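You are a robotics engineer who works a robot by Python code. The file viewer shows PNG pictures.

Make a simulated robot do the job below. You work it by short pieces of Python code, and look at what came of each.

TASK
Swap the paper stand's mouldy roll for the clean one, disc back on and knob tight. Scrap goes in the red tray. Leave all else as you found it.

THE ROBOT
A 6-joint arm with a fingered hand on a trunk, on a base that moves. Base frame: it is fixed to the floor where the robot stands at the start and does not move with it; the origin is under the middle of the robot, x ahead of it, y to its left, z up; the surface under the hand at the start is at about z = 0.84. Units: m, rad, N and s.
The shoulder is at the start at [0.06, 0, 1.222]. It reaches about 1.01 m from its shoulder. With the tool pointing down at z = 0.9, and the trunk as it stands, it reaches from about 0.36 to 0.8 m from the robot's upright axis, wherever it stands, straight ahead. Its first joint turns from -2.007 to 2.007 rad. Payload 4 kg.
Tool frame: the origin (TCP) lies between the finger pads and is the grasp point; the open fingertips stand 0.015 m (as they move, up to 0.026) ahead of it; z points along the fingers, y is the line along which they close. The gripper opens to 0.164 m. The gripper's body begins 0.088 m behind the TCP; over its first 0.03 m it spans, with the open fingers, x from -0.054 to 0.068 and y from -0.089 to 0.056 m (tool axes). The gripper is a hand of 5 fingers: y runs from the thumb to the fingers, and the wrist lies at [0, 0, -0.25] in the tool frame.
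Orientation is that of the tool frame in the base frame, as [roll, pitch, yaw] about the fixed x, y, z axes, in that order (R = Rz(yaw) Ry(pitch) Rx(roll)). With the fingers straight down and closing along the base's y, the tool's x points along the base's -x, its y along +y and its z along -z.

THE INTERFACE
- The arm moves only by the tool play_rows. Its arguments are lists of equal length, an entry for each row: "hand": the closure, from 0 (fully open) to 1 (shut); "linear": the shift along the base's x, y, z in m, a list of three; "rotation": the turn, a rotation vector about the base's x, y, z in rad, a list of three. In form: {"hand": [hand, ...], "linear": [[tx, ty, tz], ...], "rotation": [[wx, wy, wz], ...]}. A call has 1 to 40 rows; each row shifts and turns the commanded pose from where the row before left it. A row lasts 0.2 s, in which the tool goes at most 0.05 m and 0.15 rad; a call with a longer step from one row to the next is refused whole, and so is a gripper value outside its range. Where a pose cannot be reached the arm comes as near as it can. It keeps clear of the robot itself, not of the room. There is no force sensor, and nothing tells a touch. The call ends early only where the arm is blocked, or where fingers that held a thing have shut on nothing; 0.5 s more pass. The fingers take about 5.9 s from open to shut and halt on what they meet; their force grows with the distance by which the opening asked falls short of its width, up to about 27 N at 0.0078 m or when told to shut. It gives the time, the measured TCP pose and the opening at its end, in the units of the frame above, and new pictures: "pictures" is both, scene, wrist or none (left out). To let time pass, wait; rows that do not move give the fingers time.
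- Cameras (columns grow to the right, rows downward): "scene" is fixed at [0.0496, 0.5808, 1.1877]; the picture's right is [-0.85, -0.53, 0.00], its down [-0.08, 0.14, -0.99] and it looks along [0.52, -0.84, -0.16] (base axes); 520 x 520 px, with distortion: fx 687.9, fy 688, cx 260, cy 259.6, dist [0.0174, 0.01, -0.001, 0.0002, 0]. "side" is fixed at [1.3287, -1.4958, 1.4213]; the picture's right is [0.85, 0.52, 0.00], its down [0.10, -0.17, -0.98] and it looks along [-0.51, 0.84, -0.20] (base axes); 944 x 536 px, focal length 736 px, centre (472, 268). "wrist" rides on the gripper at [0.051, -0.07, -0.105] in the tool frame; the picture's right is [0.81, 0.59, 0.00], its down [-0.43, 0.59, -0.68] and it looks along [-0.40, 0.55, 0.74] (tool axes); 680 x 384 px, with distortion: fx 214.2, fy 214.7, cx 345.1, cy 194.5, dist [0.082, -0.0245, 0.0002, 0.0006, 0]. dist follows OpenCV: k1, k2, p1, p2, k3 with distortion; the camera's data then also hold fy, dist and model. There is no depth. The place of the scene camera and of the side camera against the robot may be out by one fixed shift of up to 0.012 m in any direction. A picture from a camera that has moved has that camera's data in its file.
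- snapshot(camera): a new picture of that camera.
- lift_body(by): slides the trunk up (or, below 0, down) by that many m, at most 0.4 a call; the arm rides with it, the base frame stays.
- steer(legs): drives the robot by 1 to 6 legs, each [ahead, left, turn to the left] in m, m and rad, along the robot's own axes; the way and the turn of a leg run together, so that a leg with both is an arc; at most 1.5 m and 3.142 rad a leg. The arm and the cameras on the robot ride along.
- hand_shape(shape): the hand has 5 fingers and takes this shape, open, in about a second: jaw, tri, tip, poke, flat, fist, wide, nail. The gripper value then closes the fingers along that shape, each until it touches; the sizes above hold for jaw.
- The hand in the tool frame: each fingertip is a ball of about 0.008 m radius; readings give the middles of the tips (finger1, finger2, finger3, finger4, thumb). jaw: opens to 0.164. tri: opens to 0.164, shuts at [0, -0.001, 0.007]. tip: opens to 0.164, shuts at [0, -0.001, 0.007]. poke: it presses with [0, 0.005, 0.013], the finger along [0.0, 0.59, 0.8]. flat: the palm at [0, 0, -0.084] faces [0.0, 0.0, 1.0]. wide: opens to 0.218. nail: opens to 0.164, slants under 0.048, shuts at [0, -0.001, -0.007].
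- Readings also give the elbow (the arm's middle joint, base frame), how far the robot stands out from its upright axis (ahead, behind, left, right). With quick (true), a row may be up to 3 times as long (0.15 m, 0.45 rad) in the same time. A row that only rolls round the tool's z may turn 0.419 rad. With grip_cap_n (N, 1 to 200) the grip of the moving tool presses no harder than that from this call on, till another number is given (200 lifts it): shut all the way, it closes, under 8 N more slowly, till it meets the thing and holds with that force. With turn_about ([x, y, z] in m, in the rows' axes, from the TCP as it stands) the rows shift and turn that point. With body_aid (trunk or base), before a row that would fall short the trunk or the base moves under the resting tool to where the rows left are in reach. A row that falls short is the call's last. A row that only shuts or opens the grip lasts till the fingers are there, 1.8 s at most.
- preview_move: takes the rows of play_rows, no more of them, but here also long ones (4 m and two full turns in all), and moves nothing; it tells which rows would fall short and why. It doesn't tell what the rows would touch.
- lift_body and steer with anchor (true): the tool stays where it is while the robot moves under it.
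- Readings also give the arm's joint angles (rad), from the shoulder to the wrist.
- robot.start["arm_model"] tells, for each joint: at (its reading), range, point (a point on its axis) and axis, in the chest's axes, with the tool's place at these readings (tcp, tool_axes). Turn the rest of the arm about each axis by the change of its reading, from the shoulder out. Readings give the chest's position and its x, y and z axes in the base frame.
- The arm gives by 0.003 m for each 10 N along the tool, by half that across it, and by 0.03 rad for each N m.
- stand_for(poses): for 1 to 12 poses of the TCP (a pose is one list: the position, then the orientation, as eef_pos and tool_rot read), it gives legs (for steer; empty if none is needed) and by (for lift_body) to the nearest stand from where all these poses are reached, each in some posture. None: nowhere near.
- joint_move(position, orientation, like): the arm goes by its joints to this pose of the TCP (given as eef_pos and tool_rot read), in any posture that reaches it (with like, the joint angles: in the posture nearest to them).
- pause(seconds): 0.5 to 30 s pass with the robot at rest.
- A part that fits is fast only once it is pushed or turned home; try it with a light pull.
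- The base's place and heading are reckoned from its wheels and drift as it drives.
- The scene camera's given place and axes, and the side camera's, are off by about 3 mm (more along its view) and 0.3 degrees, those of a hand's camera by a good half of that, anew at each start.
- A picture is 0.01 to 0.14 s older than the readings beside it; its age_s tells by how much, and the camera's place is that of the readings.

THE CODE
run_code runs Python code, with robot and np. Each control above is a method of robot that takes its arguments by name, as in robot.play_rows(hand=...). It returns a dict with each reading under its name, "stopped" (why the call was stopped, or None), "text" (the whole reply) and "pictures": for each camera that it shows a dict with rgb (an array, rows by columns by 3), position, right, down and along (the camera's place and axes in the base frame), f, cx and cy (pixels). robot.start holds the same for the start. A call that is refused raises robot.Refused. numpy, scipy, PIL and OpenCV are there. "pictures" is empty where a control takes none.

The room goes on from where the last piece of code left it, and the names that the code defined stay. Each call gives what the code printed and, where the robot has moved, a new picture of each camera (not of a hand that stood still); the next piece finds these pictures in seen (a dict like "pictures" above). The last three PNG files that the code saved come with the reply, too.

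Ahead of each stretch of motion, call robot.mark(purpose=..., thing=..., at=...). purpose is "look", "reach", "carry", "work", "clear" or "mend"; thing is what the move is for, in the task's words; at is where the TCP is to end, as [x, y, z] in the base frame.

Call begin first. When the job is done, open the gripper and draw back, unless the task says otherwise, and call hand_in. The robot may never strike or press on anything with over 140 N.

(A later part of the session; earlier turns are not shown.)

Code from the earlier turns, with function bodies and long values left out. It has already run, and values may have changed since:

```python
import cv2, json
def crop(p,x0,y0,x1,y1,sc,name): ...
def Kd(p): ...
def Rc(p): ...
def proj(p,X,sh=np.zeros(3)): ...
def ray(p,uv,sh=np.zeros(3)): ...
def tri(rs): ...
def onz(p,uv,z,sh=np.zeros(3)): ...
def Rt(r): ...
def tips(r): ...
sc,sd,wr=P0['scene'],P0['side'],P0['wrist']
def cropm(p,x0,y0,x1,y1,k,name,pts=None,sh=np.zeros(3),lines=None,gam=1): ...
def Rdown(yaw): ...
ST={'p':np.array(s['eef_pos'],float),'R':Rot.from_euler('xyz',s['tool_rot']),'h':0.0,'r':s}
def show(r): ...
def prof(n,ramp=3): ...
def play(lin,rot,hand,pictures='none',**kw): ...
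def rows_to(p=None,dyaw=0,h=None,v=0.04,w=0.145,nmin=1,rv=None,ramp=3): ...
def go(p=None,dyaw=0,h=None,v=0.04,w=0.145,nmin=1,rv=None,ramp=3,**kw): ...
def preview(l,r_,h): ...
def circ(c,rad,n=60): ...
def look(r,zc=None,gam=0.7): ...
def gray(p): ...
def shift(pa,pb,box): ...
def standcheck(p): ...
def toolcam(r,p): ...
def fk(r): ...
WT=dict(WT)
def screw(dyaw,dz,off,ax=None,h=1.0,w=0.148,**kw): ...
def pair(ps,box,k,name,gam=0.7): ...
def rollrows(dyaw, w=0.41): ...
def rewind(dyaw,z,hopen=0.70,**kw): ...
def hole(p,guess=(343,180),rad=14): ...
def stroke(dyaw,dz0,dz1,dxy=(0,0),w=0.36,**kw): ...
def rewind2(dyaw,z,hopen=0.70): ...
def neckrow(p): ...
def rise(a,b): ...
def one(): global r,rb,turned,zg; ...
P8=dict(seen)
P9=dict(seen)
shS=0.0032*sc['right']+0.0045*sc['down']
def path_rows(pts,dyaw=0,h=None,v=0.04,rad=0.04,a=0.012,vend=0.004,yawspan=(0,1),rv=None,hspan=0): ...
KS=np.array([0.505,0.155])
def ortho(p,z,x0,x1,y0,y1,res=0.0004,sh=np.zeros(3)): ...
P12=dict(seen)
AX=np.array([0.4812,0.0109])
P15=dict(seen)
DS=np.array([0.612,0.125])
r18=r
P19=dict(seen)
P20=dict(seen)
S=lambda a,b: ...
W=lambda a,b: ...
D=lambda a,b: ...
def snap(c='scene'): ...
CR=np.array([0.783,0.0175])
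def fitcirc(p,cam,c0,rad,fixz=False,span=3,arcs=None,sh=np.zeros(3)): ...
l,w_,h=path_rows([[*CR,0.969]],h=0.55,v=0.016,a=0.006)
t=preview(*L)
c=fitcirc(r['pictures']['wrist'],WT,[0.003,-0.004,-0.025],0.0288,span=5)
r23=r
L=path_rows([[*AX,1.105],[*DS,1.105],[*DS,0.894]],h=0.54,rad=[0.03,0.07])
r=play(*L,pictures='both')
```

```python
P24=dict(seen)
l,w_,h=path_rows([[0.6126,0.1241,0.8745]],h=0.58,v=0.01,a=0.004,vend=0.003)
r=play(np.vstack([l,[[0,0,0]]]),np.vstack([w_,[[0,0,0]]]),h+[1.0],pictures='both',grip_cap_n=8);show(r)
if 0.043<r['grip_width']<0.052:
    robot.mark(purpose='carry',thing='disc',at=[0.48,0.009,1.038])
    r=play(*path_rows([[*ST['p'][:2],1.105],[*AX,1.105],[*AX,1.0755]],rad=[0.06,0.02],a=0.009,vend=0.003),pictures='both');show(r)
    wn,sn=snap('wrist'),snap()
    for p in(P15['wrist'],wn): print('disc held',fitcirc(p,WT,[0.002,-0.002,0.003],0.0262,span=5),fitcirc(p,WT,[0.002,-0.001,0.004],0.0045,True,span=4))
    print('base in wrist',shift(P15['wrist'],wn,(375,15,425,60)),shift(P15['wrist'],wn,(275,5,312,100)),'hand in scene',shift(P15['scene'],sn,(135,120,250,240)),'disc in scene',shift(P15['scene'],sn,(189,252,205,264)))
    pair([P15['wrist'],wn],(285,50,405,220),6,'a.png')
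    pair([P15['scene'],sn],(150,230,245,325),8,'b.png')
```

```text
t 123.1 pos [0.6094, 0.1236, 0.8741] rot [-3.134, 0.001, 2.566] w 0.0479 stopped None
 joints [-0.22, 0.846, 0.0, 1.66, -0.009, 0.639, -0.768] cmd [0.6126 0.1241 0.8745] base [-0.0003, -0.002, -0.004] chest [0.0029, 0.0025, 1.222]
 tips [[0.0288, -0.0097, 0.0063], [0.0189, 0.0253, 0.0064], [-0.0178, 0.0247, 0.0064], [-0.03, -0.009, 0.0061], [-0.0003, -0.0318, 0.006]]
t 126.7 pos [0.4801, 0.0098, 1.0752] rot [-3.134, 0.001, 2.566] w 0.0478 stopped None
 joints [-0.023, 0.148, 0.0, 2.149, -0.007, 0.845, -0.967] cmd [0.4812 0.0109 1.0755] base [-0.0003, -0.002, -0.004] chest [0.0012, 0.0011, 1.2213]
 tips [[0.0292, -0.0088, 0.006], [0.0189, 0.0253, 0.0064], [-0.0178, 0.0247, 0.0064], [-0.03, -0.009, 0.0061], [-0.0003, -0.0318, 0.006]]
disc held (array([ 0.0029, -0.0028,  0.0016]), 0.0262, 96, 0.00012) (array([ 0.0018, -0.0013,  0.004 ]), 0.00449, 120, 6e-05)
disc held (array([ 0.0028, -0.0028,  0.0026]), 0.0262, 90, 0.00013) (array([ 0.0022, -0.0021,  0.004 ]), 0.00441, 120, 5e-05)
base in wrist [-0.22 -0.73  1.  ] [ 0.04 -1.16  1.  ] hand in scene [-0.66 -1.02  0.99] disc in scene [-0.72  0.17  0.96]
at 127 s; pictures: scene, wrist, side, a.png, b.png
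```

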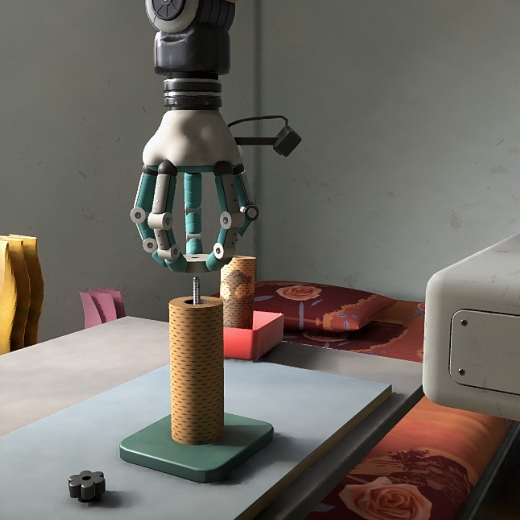

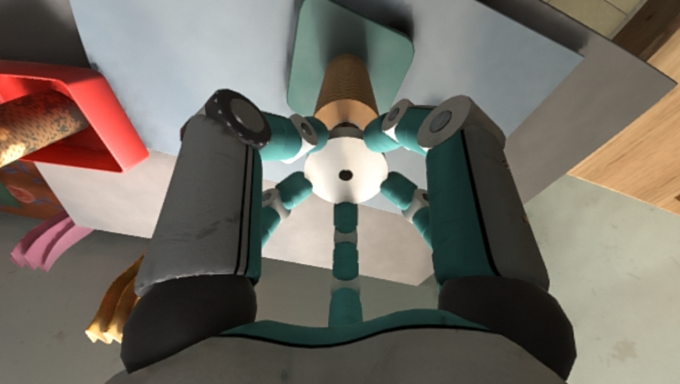

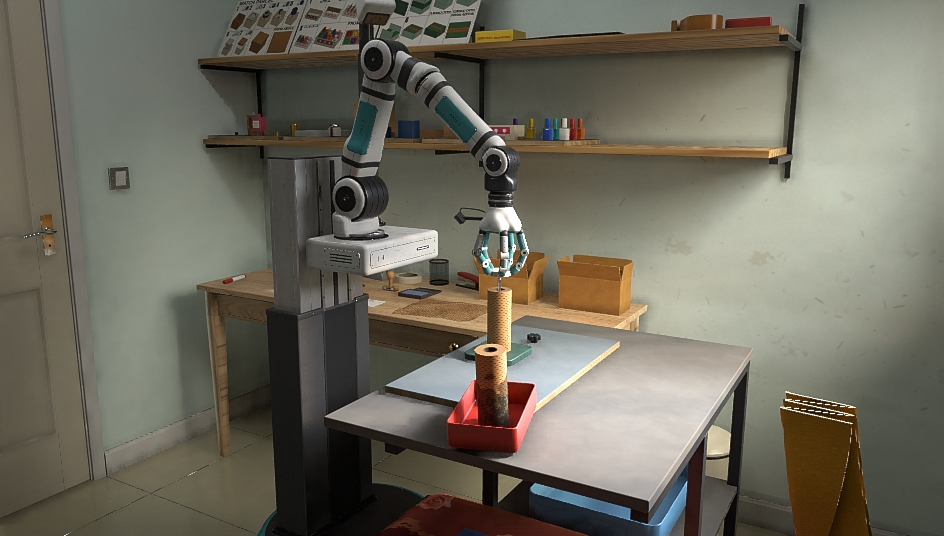

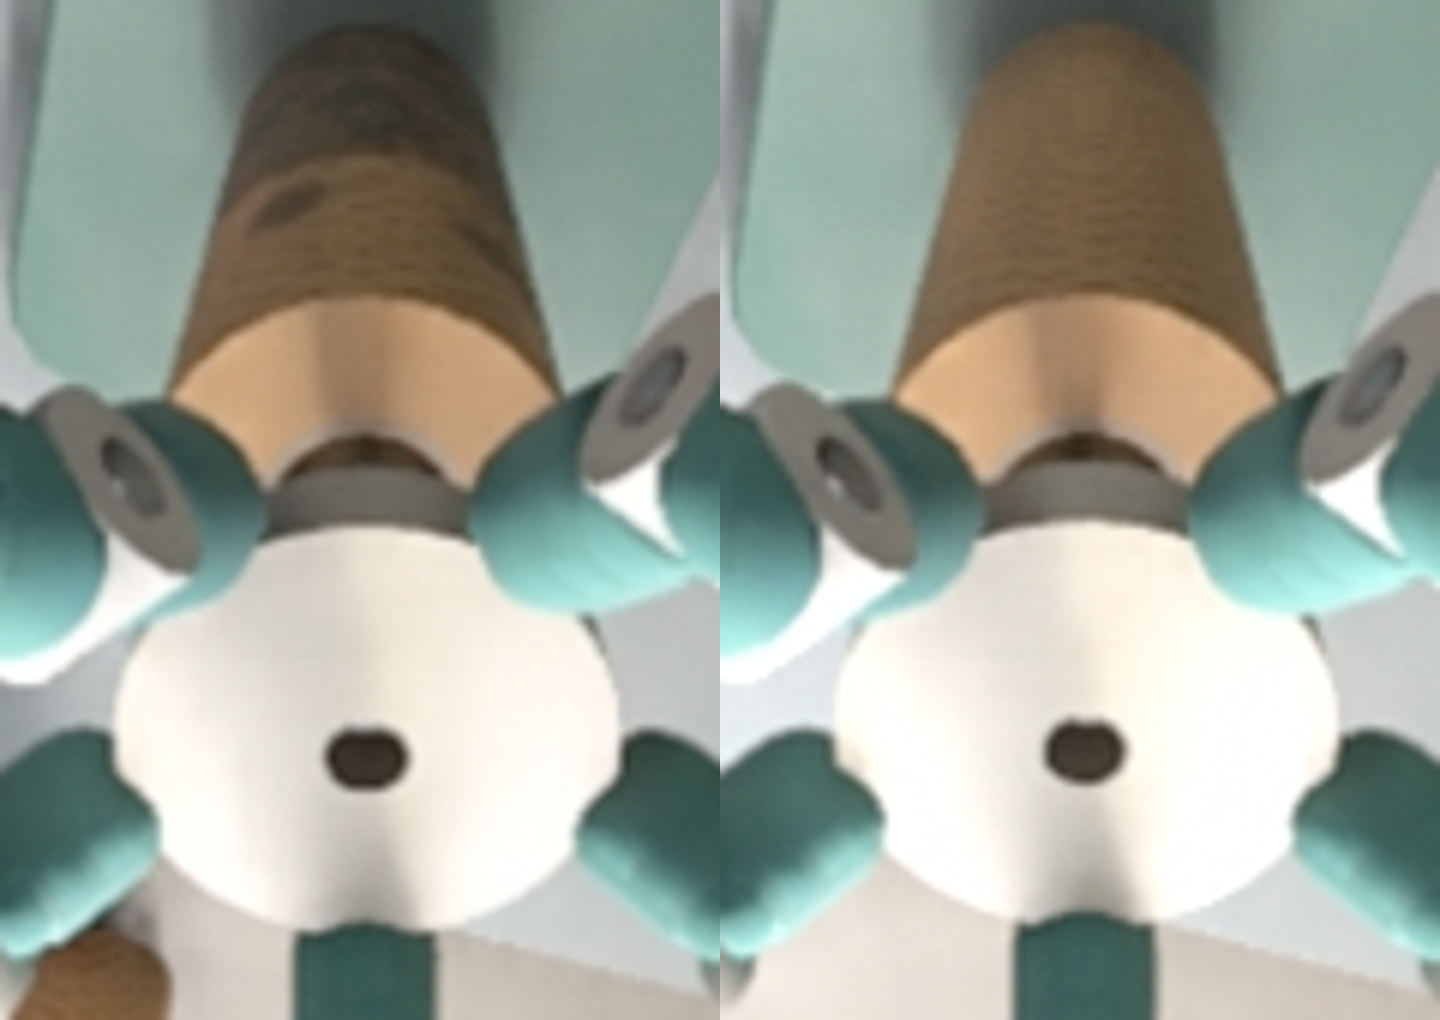

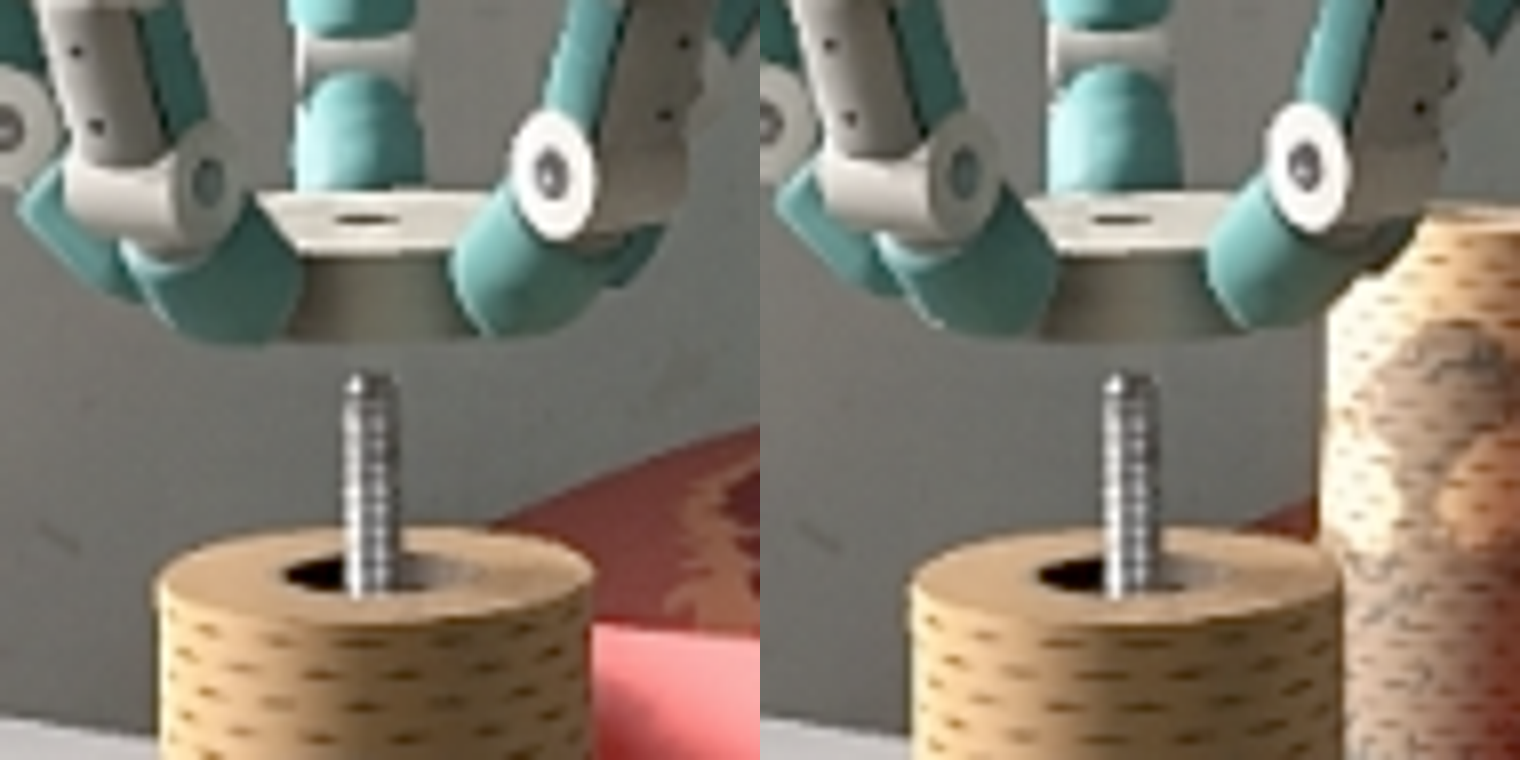

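```python
P25=dict(seen)
AD=AX+[-0.0009,-0.0004]
r=play([[-0.0009,-0.0004,-0.004]]+[[0,0,-0.003]]*4,np.zeros((5,3)),[1]*5,pictures='both');show(r)
wn,sn=snap('wrist'),snap()
c=fitcirc(wn,WT,[0.002,-0.002,0.003],0.0262,span=5);print(c)
k=shift(P25['scene'],sn,(135,120,250,200));print('hand',k);standcheck(sn)
pair([P25['wrist'],wn],(285,50,405,220),6,'a.png')
pair([P25['scene'],sn],(150,230,245,325),8,'b.png')
```

```text
t 128.1 pos [0.4779, 0.0084, 1.0591] rot [-3.134, 0.001, 2.566] w 0.0479 stopped None
 joints [-0.023, 0.175, 0.0, 2.164, -0.009, 0.803, -0.967] cmd [0.4803 0.0105 1.0595] base [-0.0003, -0.002, -0.004] chest [0.0014, 0.0009, 1.2213]
 tips [[0.0291, -0.0102, 0.006], [0.0189, 0.0253, 0.0064], [-0.0178, 0.0247, 0.0064], [-0.03, -0.009, 0.0061], [-0.0003, -0.0318, 0.006]]
(array([ 0.003 , -0.003 ,  0.0025]), 0.0262, 91, 0.00013)
hand [ 1.52 16.09  0.99]
baseL [ 0.55 -0.15  1.  ] baseF [ 0.61 -0.37  0.99] baseR [ 0.27 -0.16  1.  ]
at 128 s; pictures: scene, wrist, side, a.png, b.png
```

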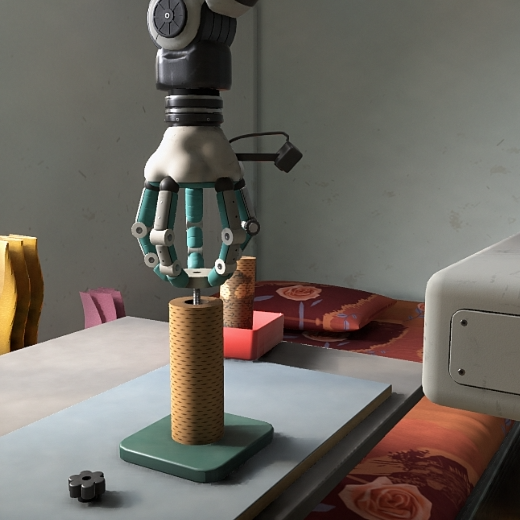

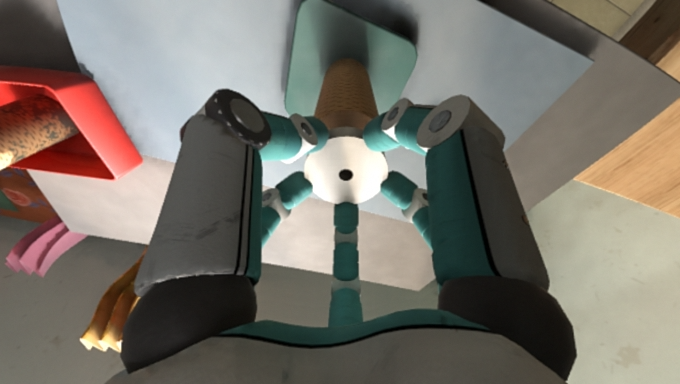

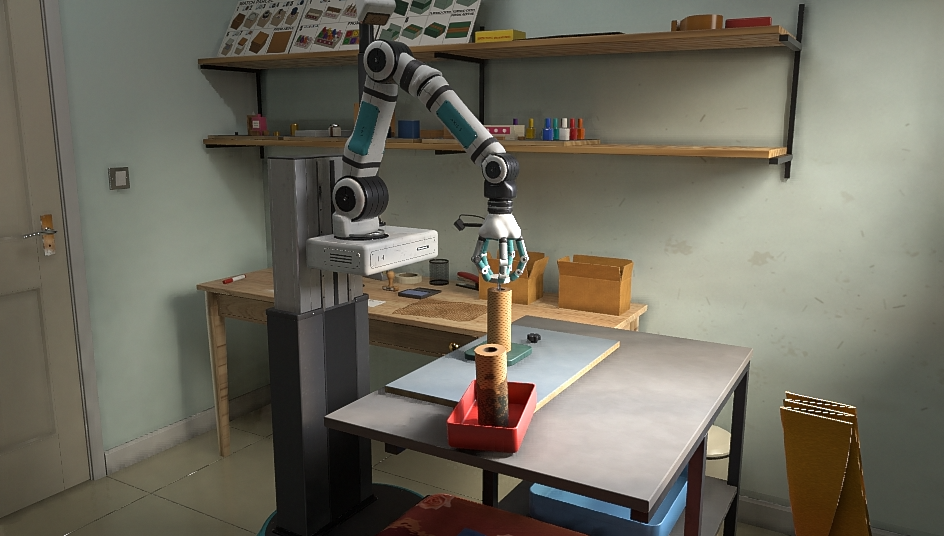

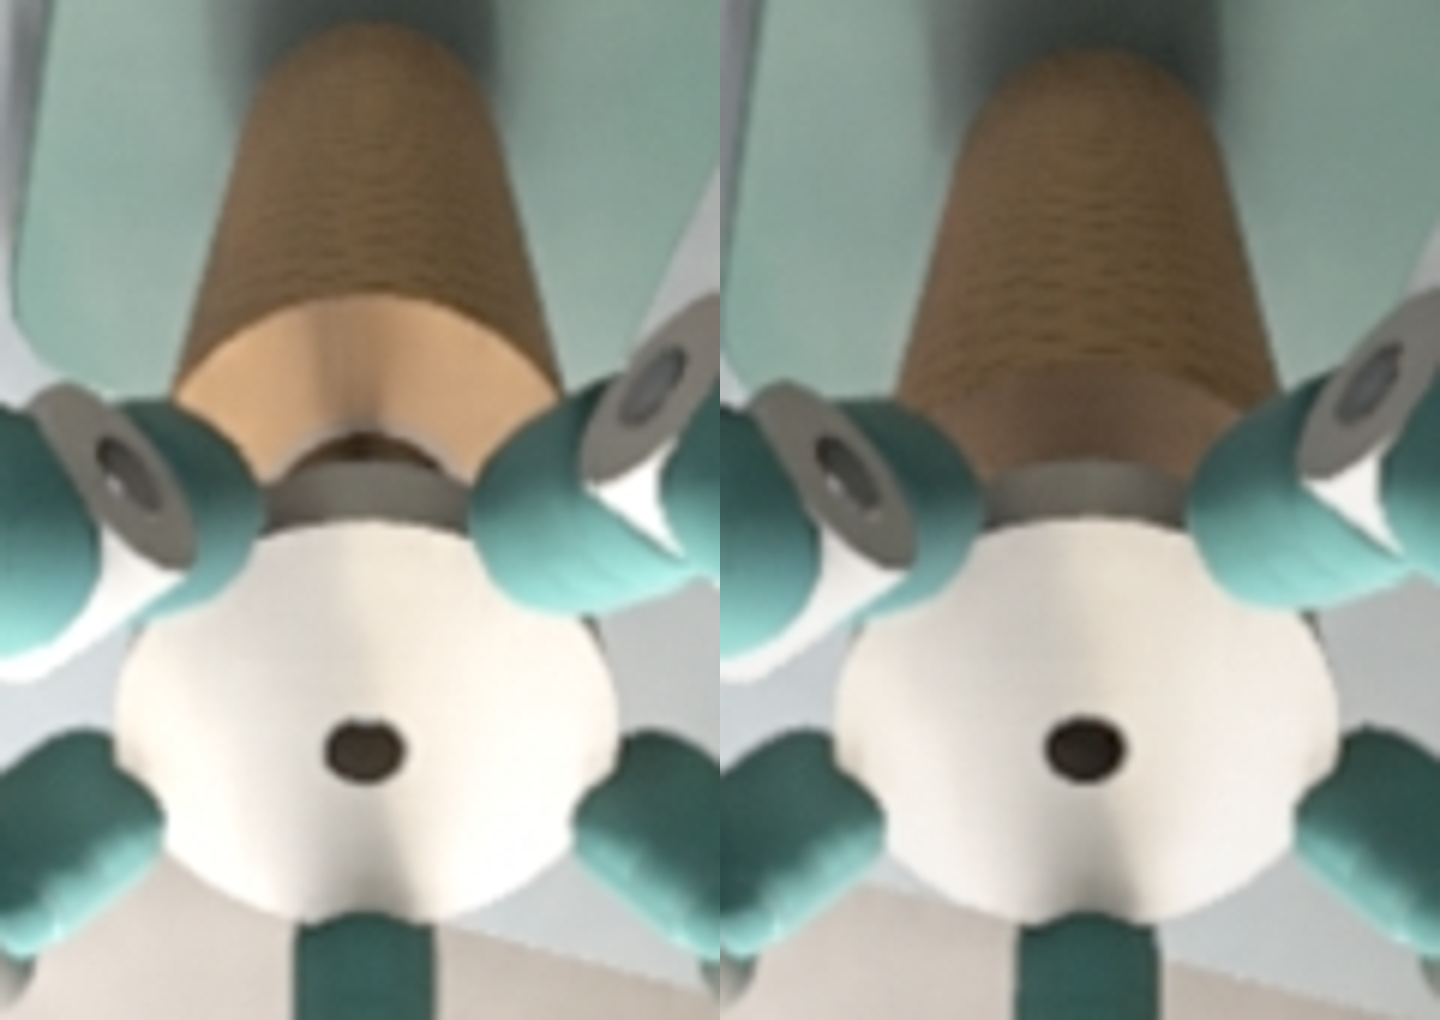

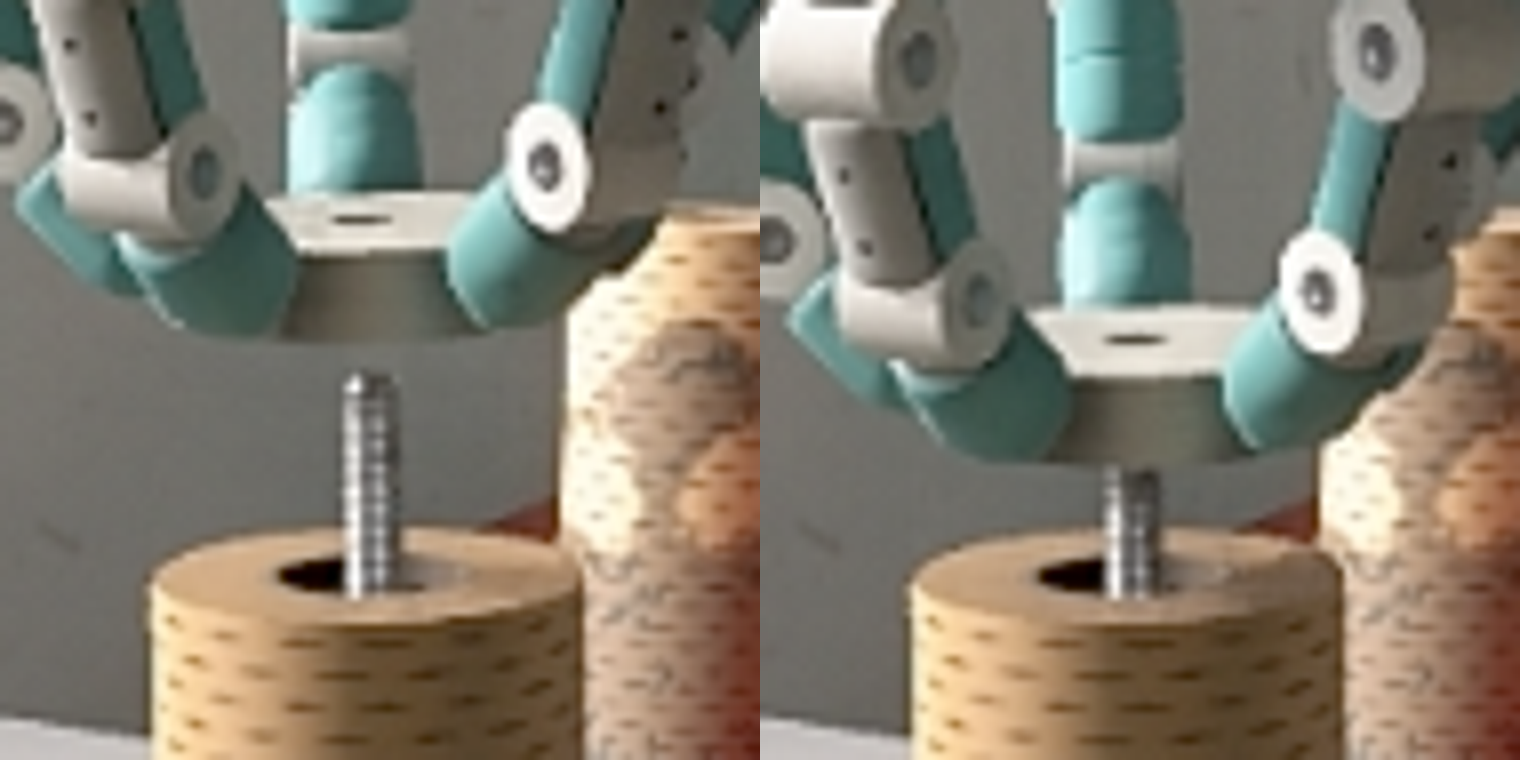

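```python
r=play(*path_rows([[*(AD+[0.0003,0.0001]),1.0385]],v=0.006,a=0.002,vend=0.003),pictures='both');r26=r;print(r['eef_pos'],r['stopped'])
c=fitcirc(r['pictures']['wrist'],WT,[0.002,-0.002,0.003],0.0262,span=5);print(c)
if not r['stopped'] and r['eef_pos'][2]<1.041 and abs(c[0][2]-0.0025)<0.002:
    robot.mark(purpose='clear',thing='disc',at=[0.48,0.009,1.09])
    r=play([[0,0,0]],[[0,0,0]],[0.58],pictures='both');r27=r
    robot.mark(purpose='reach',thing='knob',at=[*KS,0.878])
    L=path_rows([[*ST['p'][:2],1.11],[*KS,1.11],[*KS,0.8985]],dyaw=1.93,h=0.62,hspan=0.3,rad=[0.035,0.07],yawspan=(0.03,0.85),v=0.026,a=0.01)
    t=preview(*L);print(len(L[0]),t)
    r=play(*L,pictures='both');show(r)
    wn,sn=snap('wrist'),snap()
    print(hole(P12['wrist'],(346,160)),hole(wn,(346,160)))
    pair([P12['wrist'],wn],(295,110,395,210),7,'a.png')
    pair([P9['scene'],sn],(150,230,245,325),8,'b.png');standcheck(sn)
```

```text
[0.478, 0.0091, 1.0392] None
(array([ 0.003 , -0.003 ,  0.0024]), 0.0262, 91, 9e-05)
19 every row is in reach
fingertips at the last pose, as now bent (base frame): [[0.507, 0.111, 0.891], [0.464, 0.136, 0.89], [0.475, 0.185, 0.891], [0.524, 0.19, 0.891], [0.544, 0.144, 0.892]]
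t 135.0 pos [0.5006, 0.1536, 0.8986] rot [-3.136, -0.004, -1.793] w 0.0609 stopped None
 joints [-0.335, 0.621, 0.0, 2.023, -0.009, 0.492, -2.576] cmd [0.505  0.155  0.8985] base [-0.0003, -0.002, -0.004] chest [0.0013, 0.0024, 1.2219]
 tips [[0.0365, -0.0114, 0.007], [0.023, 0.0312, 0.0065], [-0.0217, 0.0316, 0.0068], [-0.037, -0.0123, 0.0065], [-0.0009, -0.039, 0.007]]
[346.051  160.0069] [344.3758 157.1414]
baseL None baseF [ 0.85 -0.68  0.96] baseR [ 0.29 -0.24  1.  ]
at 135 s; pictures: scene, wrist, side, a.png, b.png
```

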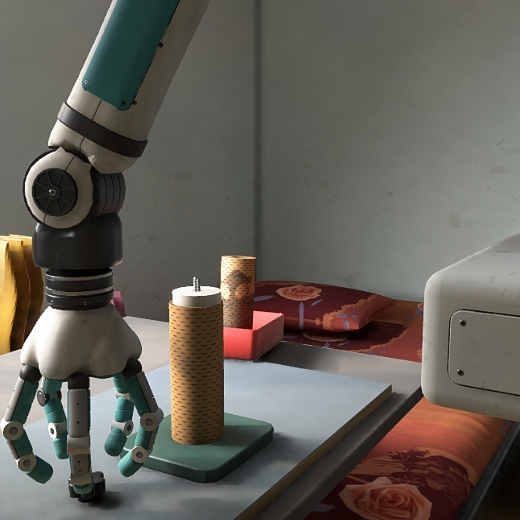

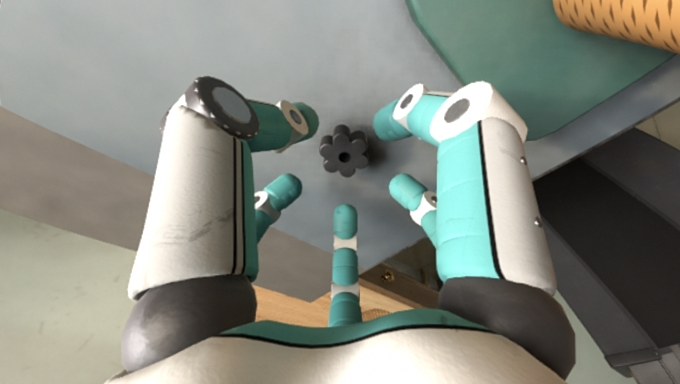

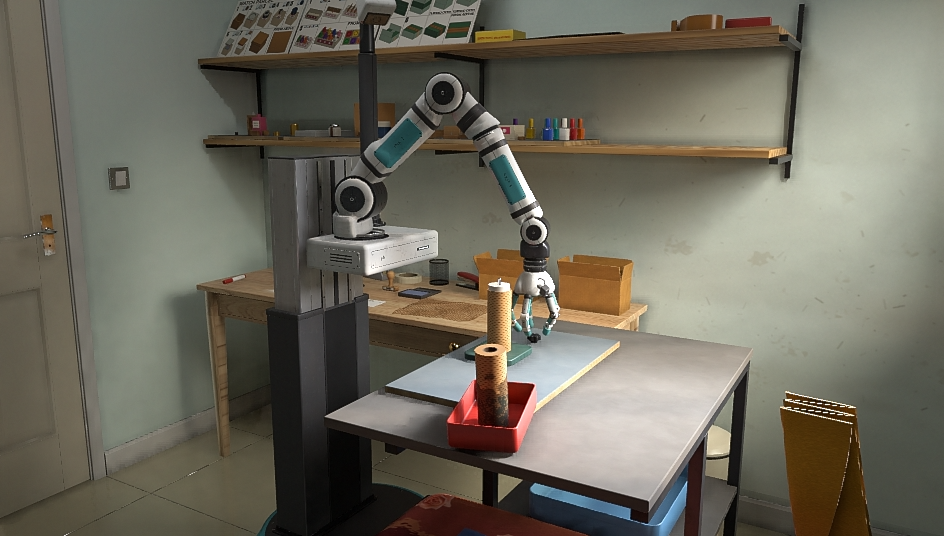

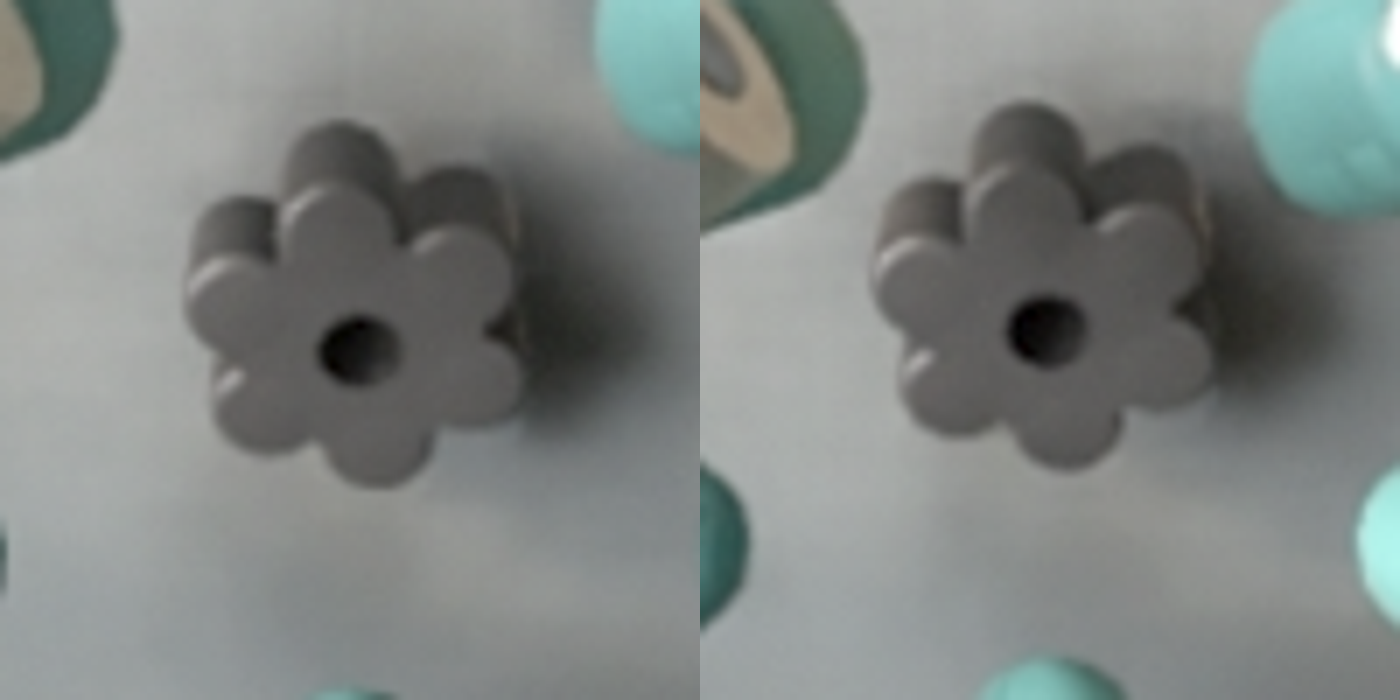

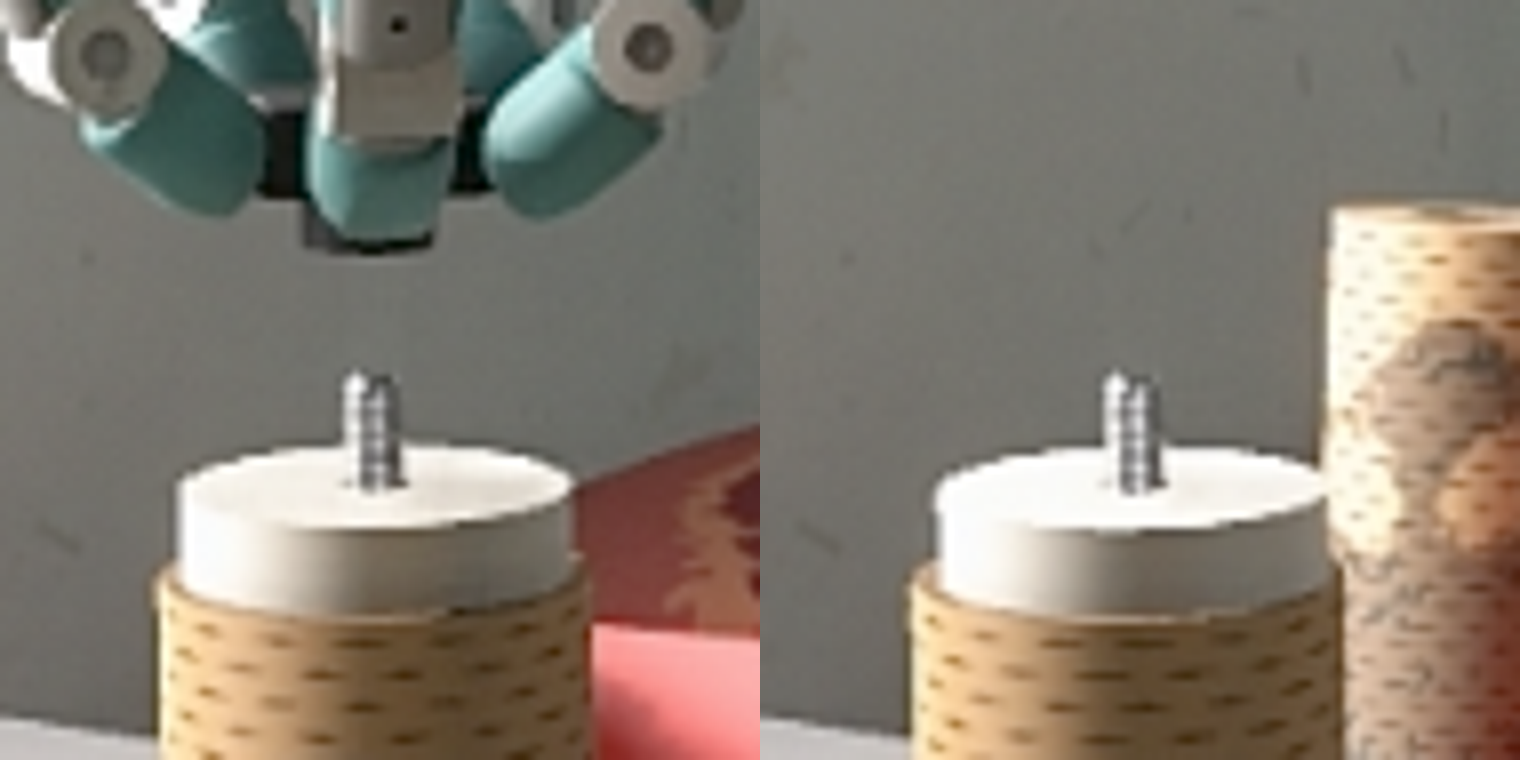

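```python
P28=dict(seen)
l,w_,h=path_rows([[*(KS+[0.002,-0.0005]),0.8785]],h=0.70,v=0.01,a=0.004,vend=0.003)
r=play(np.vstack([l,[[0,0,0]]]),np.vstack([w_,[[0,0,0]]]),h+[1.0],pictures='both',grip_cap_n=8);show(r);r29=r
uv=hole(r['pictures']['wrist']);print(uv)
if 0.024<r['grip_width']<0.032 and abs(uv[0]-345.6)<3 and abs(uv[1]-179.5)<3:
    robot.mark(purpose='carry',thing='knob',at=[0.48,0.009,1.06])
    r=play(*path_rows([[*ST['p'][:2],1.115],[0.4817,0.0098,1.115],[0.4817,0.0098,1.0877]],rad=[0.06,0.02],a=0.009,vend=0.003),pictures='both');show(r)
    wn,sn=snap('wrist'),snap()
    print(hole(P9['wrist']),hole(wn))
    print('base in wrist',shift(P9['wrist'],wn,(375,30,425,100)),shift(P9['wrist'],wn,(275,50,312,110)),'disc in wrist',shift(P9['wrist'],wn,(322,92,375,125)),'hand in scene',shift(P9['scene'],sn,(130,100,255,230)),'knob in scene',shift(P9['scene'],sn,(178,242,214,266)))
    pair([P9['wrist'],wn],(295,85,395,215),7,'a.png')
    pair([P9['scene'],sn],(160,225,235,305),10,'b.png')
```

```text
t 137.8 pos [0.5036, 0.1528, 0.8764] rot [-3.136, -0.003, -1.793] w 0.028 stopped None
 joints [-0.332, 0.675, 0.0, 2.004, -0.009, 0.456, -2.58] cmd [0.507  0.1545 0.8785] base [-0.0003, -0.002, -0.004] chest [0.0014, 0.0024, 1.2219]
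 tips [[0.0225, -0.007, 0.0056], [0.013, 0.0178, 0.0067], [-0.0128, 0.0178, 0.0069], [-0.0219, -0.0079, 0.0074], [0.0, -0.0214, 0.007]]
[344.3433 177.3541]
t 141.1 pos [0.4802, 0.0083, 1.0883] rot [-3.136, -0.003, -1.793] w 0.028 stopped None
 joints [-0.019, 0.124, 0.0, 2.142, -0.003, 0.871, -2.897] cmd [0.4817 0.0098 1.0877] base [-0.0003, -0.002, -0.004] chest [0.0006, 0.0015, 1.2223]
 tips [[0.0215, -0.0073, 0.0055], [0.013, 0.0178, 0.0067], [-0.0127, 0.0194, 0.0068], [-0.0206, -0.0066, 0.007], [0.0, -0.0214, 0.007]]
[345.6554 179.6101] [344.407  177.5284]
base in wrist [ 0.15 -0.03  1.  ] [0.43 0.37 1.  ] disc in wrist [-0.05  0.58  1.  ] hand in scene [-0.38 -0.45  0.99] knob in scene [-0.34 -0.44  0.93]
at 141 s; pictures: scene, wrist, side, a.png, b.png
```

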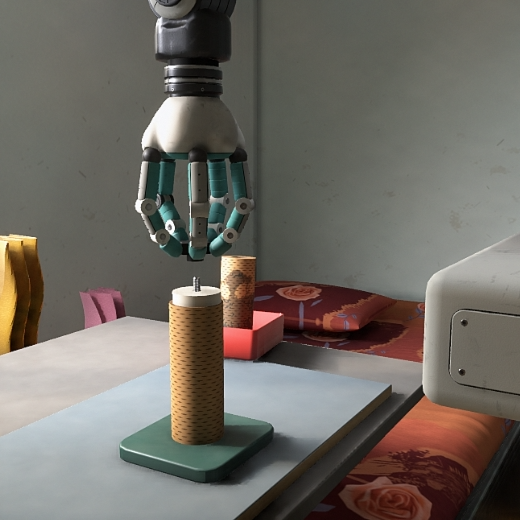

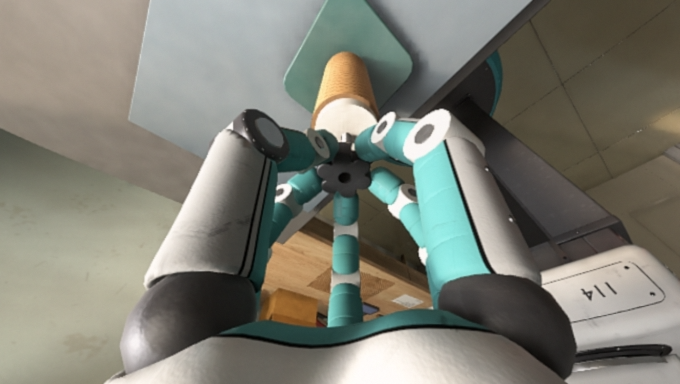

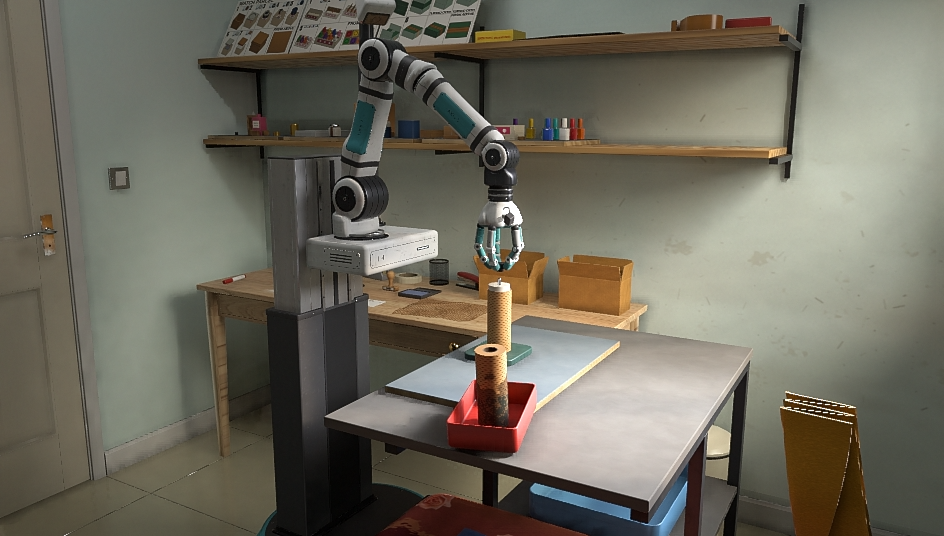

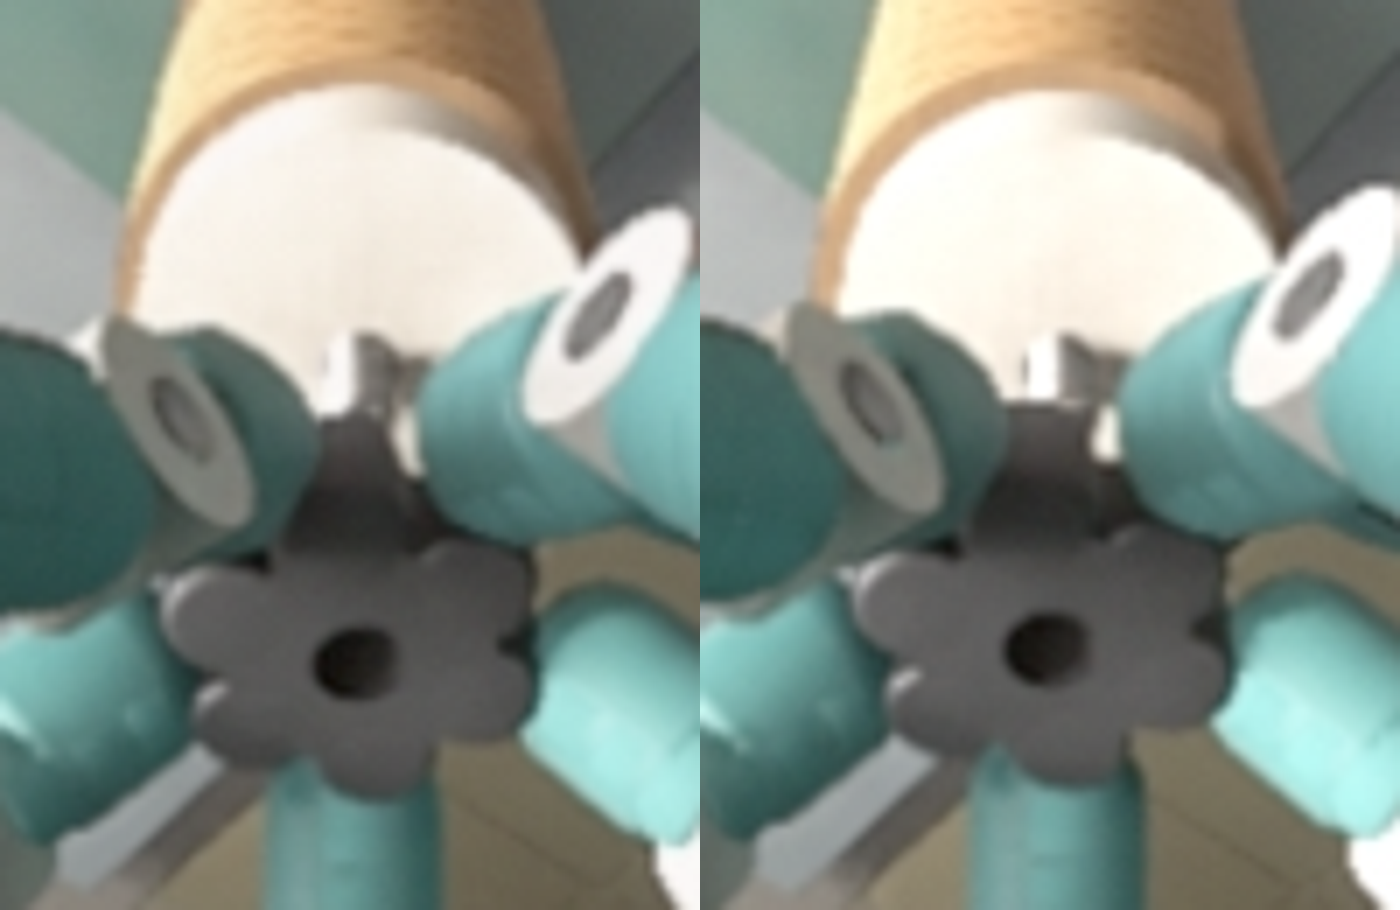

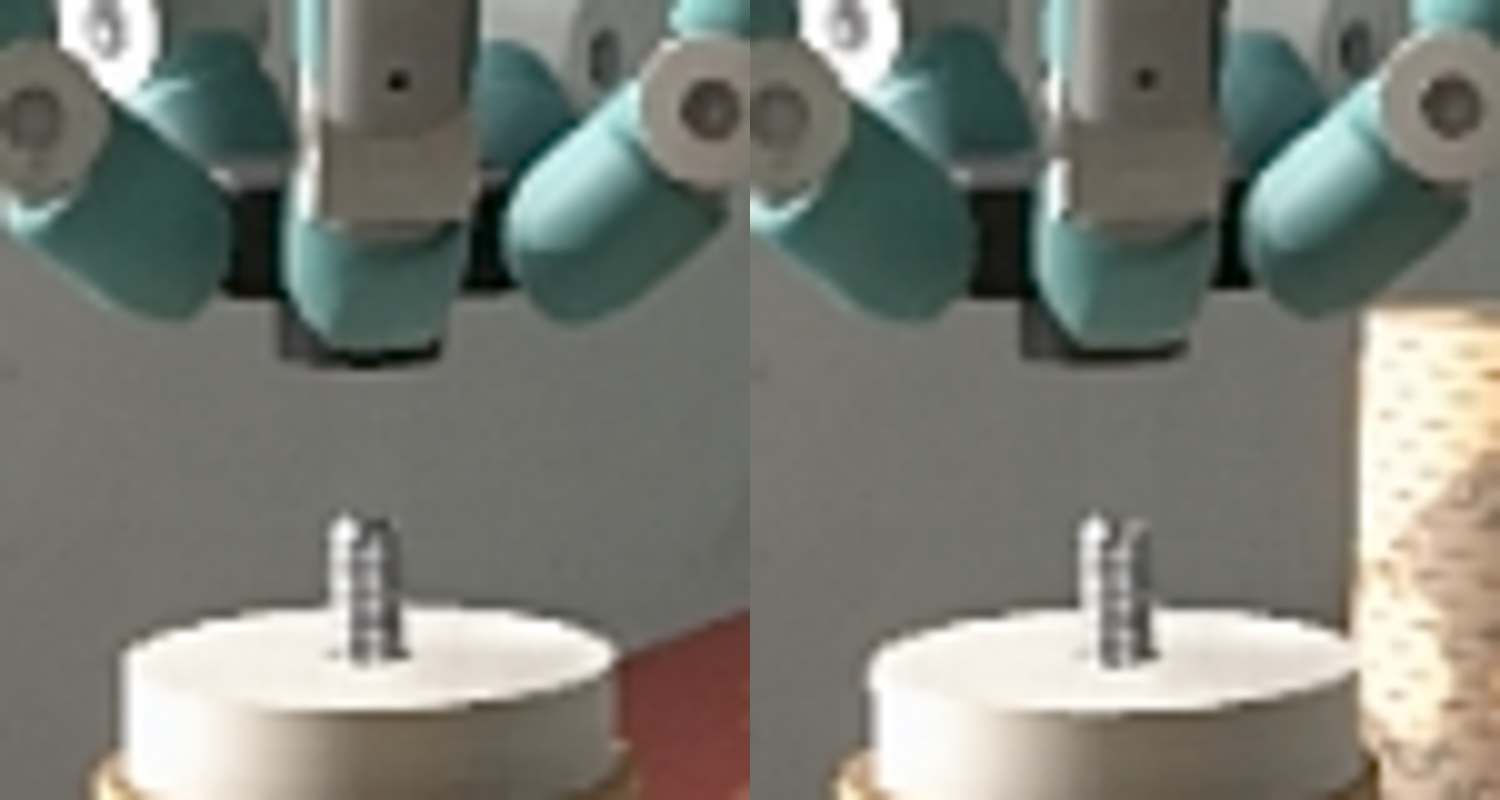

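```python
P30=dict(seen);wn,sn=P30['wrist'],P30['scene']
k=shift(sn,P8['scene'],(150,215,245,262))
def shift2(pa,pb,box,guess):
    x0,y0,x1,y1=box;M=np.array([[1,0,x0+guess[0]],[0,1,y0+guess[1]]],np.float32)
    cc,M=cv2.findTransformECC(gray(pa)[y0:y1,x0:x1],gray(pb),M,cv2.MOTION_TRANSLATION,(3,200,1e-6),None,1);return np.array([M[0,2]-x0,M[1,2]-y0,cc])
ppm=np.diff(proj(sc,[[0.481,0.008,1.10],[0.481,0.008,1.075]],shS),axis=0)[0]/0.025
c8=fitcirc(P8['wrist'],WT,[0.003,-0.003,0.0257],0.0262,span=5);print('P8',c8,hole(P8['wrist']),onz(WT,hole(P8['wrist']),0.0))
for nme,P in(('P9',P9),('now',P30)):
    k=shift2(P['scene'],P8['scene'],(135,195,255,245),(0,23));dz=k[1]/ppm[1]
    print(nme,k,dz,fitcirc(P['wrist'],WT,[0.003,-0.003,0.05],0.0262,span=5),fitcirc(P['wrist'],WT,[0.003,-0.003,c8[0][2]+dz],0.0262,True,span=5),onz(WT,hole(P['wrist']),0.0))
print(ST['R'].as_matrix())
```

```text
P8 (array([ 0.0035, -0.0036,  0.0244]), 0.0262, 55, 0.00022) [346.4505 179.0398] [ 0.0026 -0.0021  0.    ]
P9 [ 1.4547 23.412   0.9316] 0.02474042393512618 (array([ 0.0036, -0.0049,  0.048 ]), 0.0262, 74, 0.00044) (array([ 0.0033, -0.004 ,  0.0491]), 0.02642, 74, 0.00043) [ 0.0019 -0.002   0.    ]
now [ 1.9447 23.8965  0.9269] 0.025252477372585926 (array([ 0.0039, -0.0034,  0.0472]), 0.0262, 53, 0.0003) (array([ 0.0031, -0.0023,  0.0496]), 0.02663, 53, 0.0003) [ 0.0023 -0.0038  0.    ]
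[[-0.2135 -0.9769  0.0049]
 [-0.9769  0.2135 -0.002 ]
 [ 0.0009 -0.0052 -1.    ]]
at 141 s; pictures: none, as the robot has not moved
```

```python
r=play([[-0.0015,0.0004,-0.006],[0,0,-0.006],[0,0,-0.004],[0,0,-0.003],[0,0,-0.002],[0,0,-0.002]],np.zeros((6,3)),[1]*6,pictures='both');show(r)
wn,sn=snap('wrist'),snap()
print(hole(wn),shift2(P30['scene'],sn,(135,195,255,245),(0,21)),'expected',ppm*0.023);standcheck(sn)
pair([P8['wrist'],wn],(295,85,395,215),7,'a.png')
pair([P8['scene'],sn],(160,225,235,305),10,'b.png')
```

```text
t 142.6 pos [0.4778, 0.0072, 1.0645] rot [-3.136, -0.003, -1.793] w 0.0278 stopped None
 joints [-0.019, 0.161, 0.0, 2.166, -0.003, 0.808, -2.897] cmd [0.4802 0.0102 1.0647] base [-0.0003, -0.002, -0.004] chest [0.0007, 0.0014, 1.2223]
 tips [[0.0215, -0.0073, 0.0055], [0.0141, 0.0178, 0.0067], [-0.0127, 0.0194, 0.0068], [-0.0206, -0.0066, 0.007], [0.0, -0.0214, 0.007]]
[344.7073 177.7612] [ 2.1329 21.9208  0.9224] expected [ 0.3293 21.765 ]
baseL [ 0.57 -0.2   0.99] baseF [ 0.58 -0.38  0.99] baseR [ 0.31 -0.24  1.  ]
at 143 s; pictures: scene, wrist, side, a.png, b.png
```

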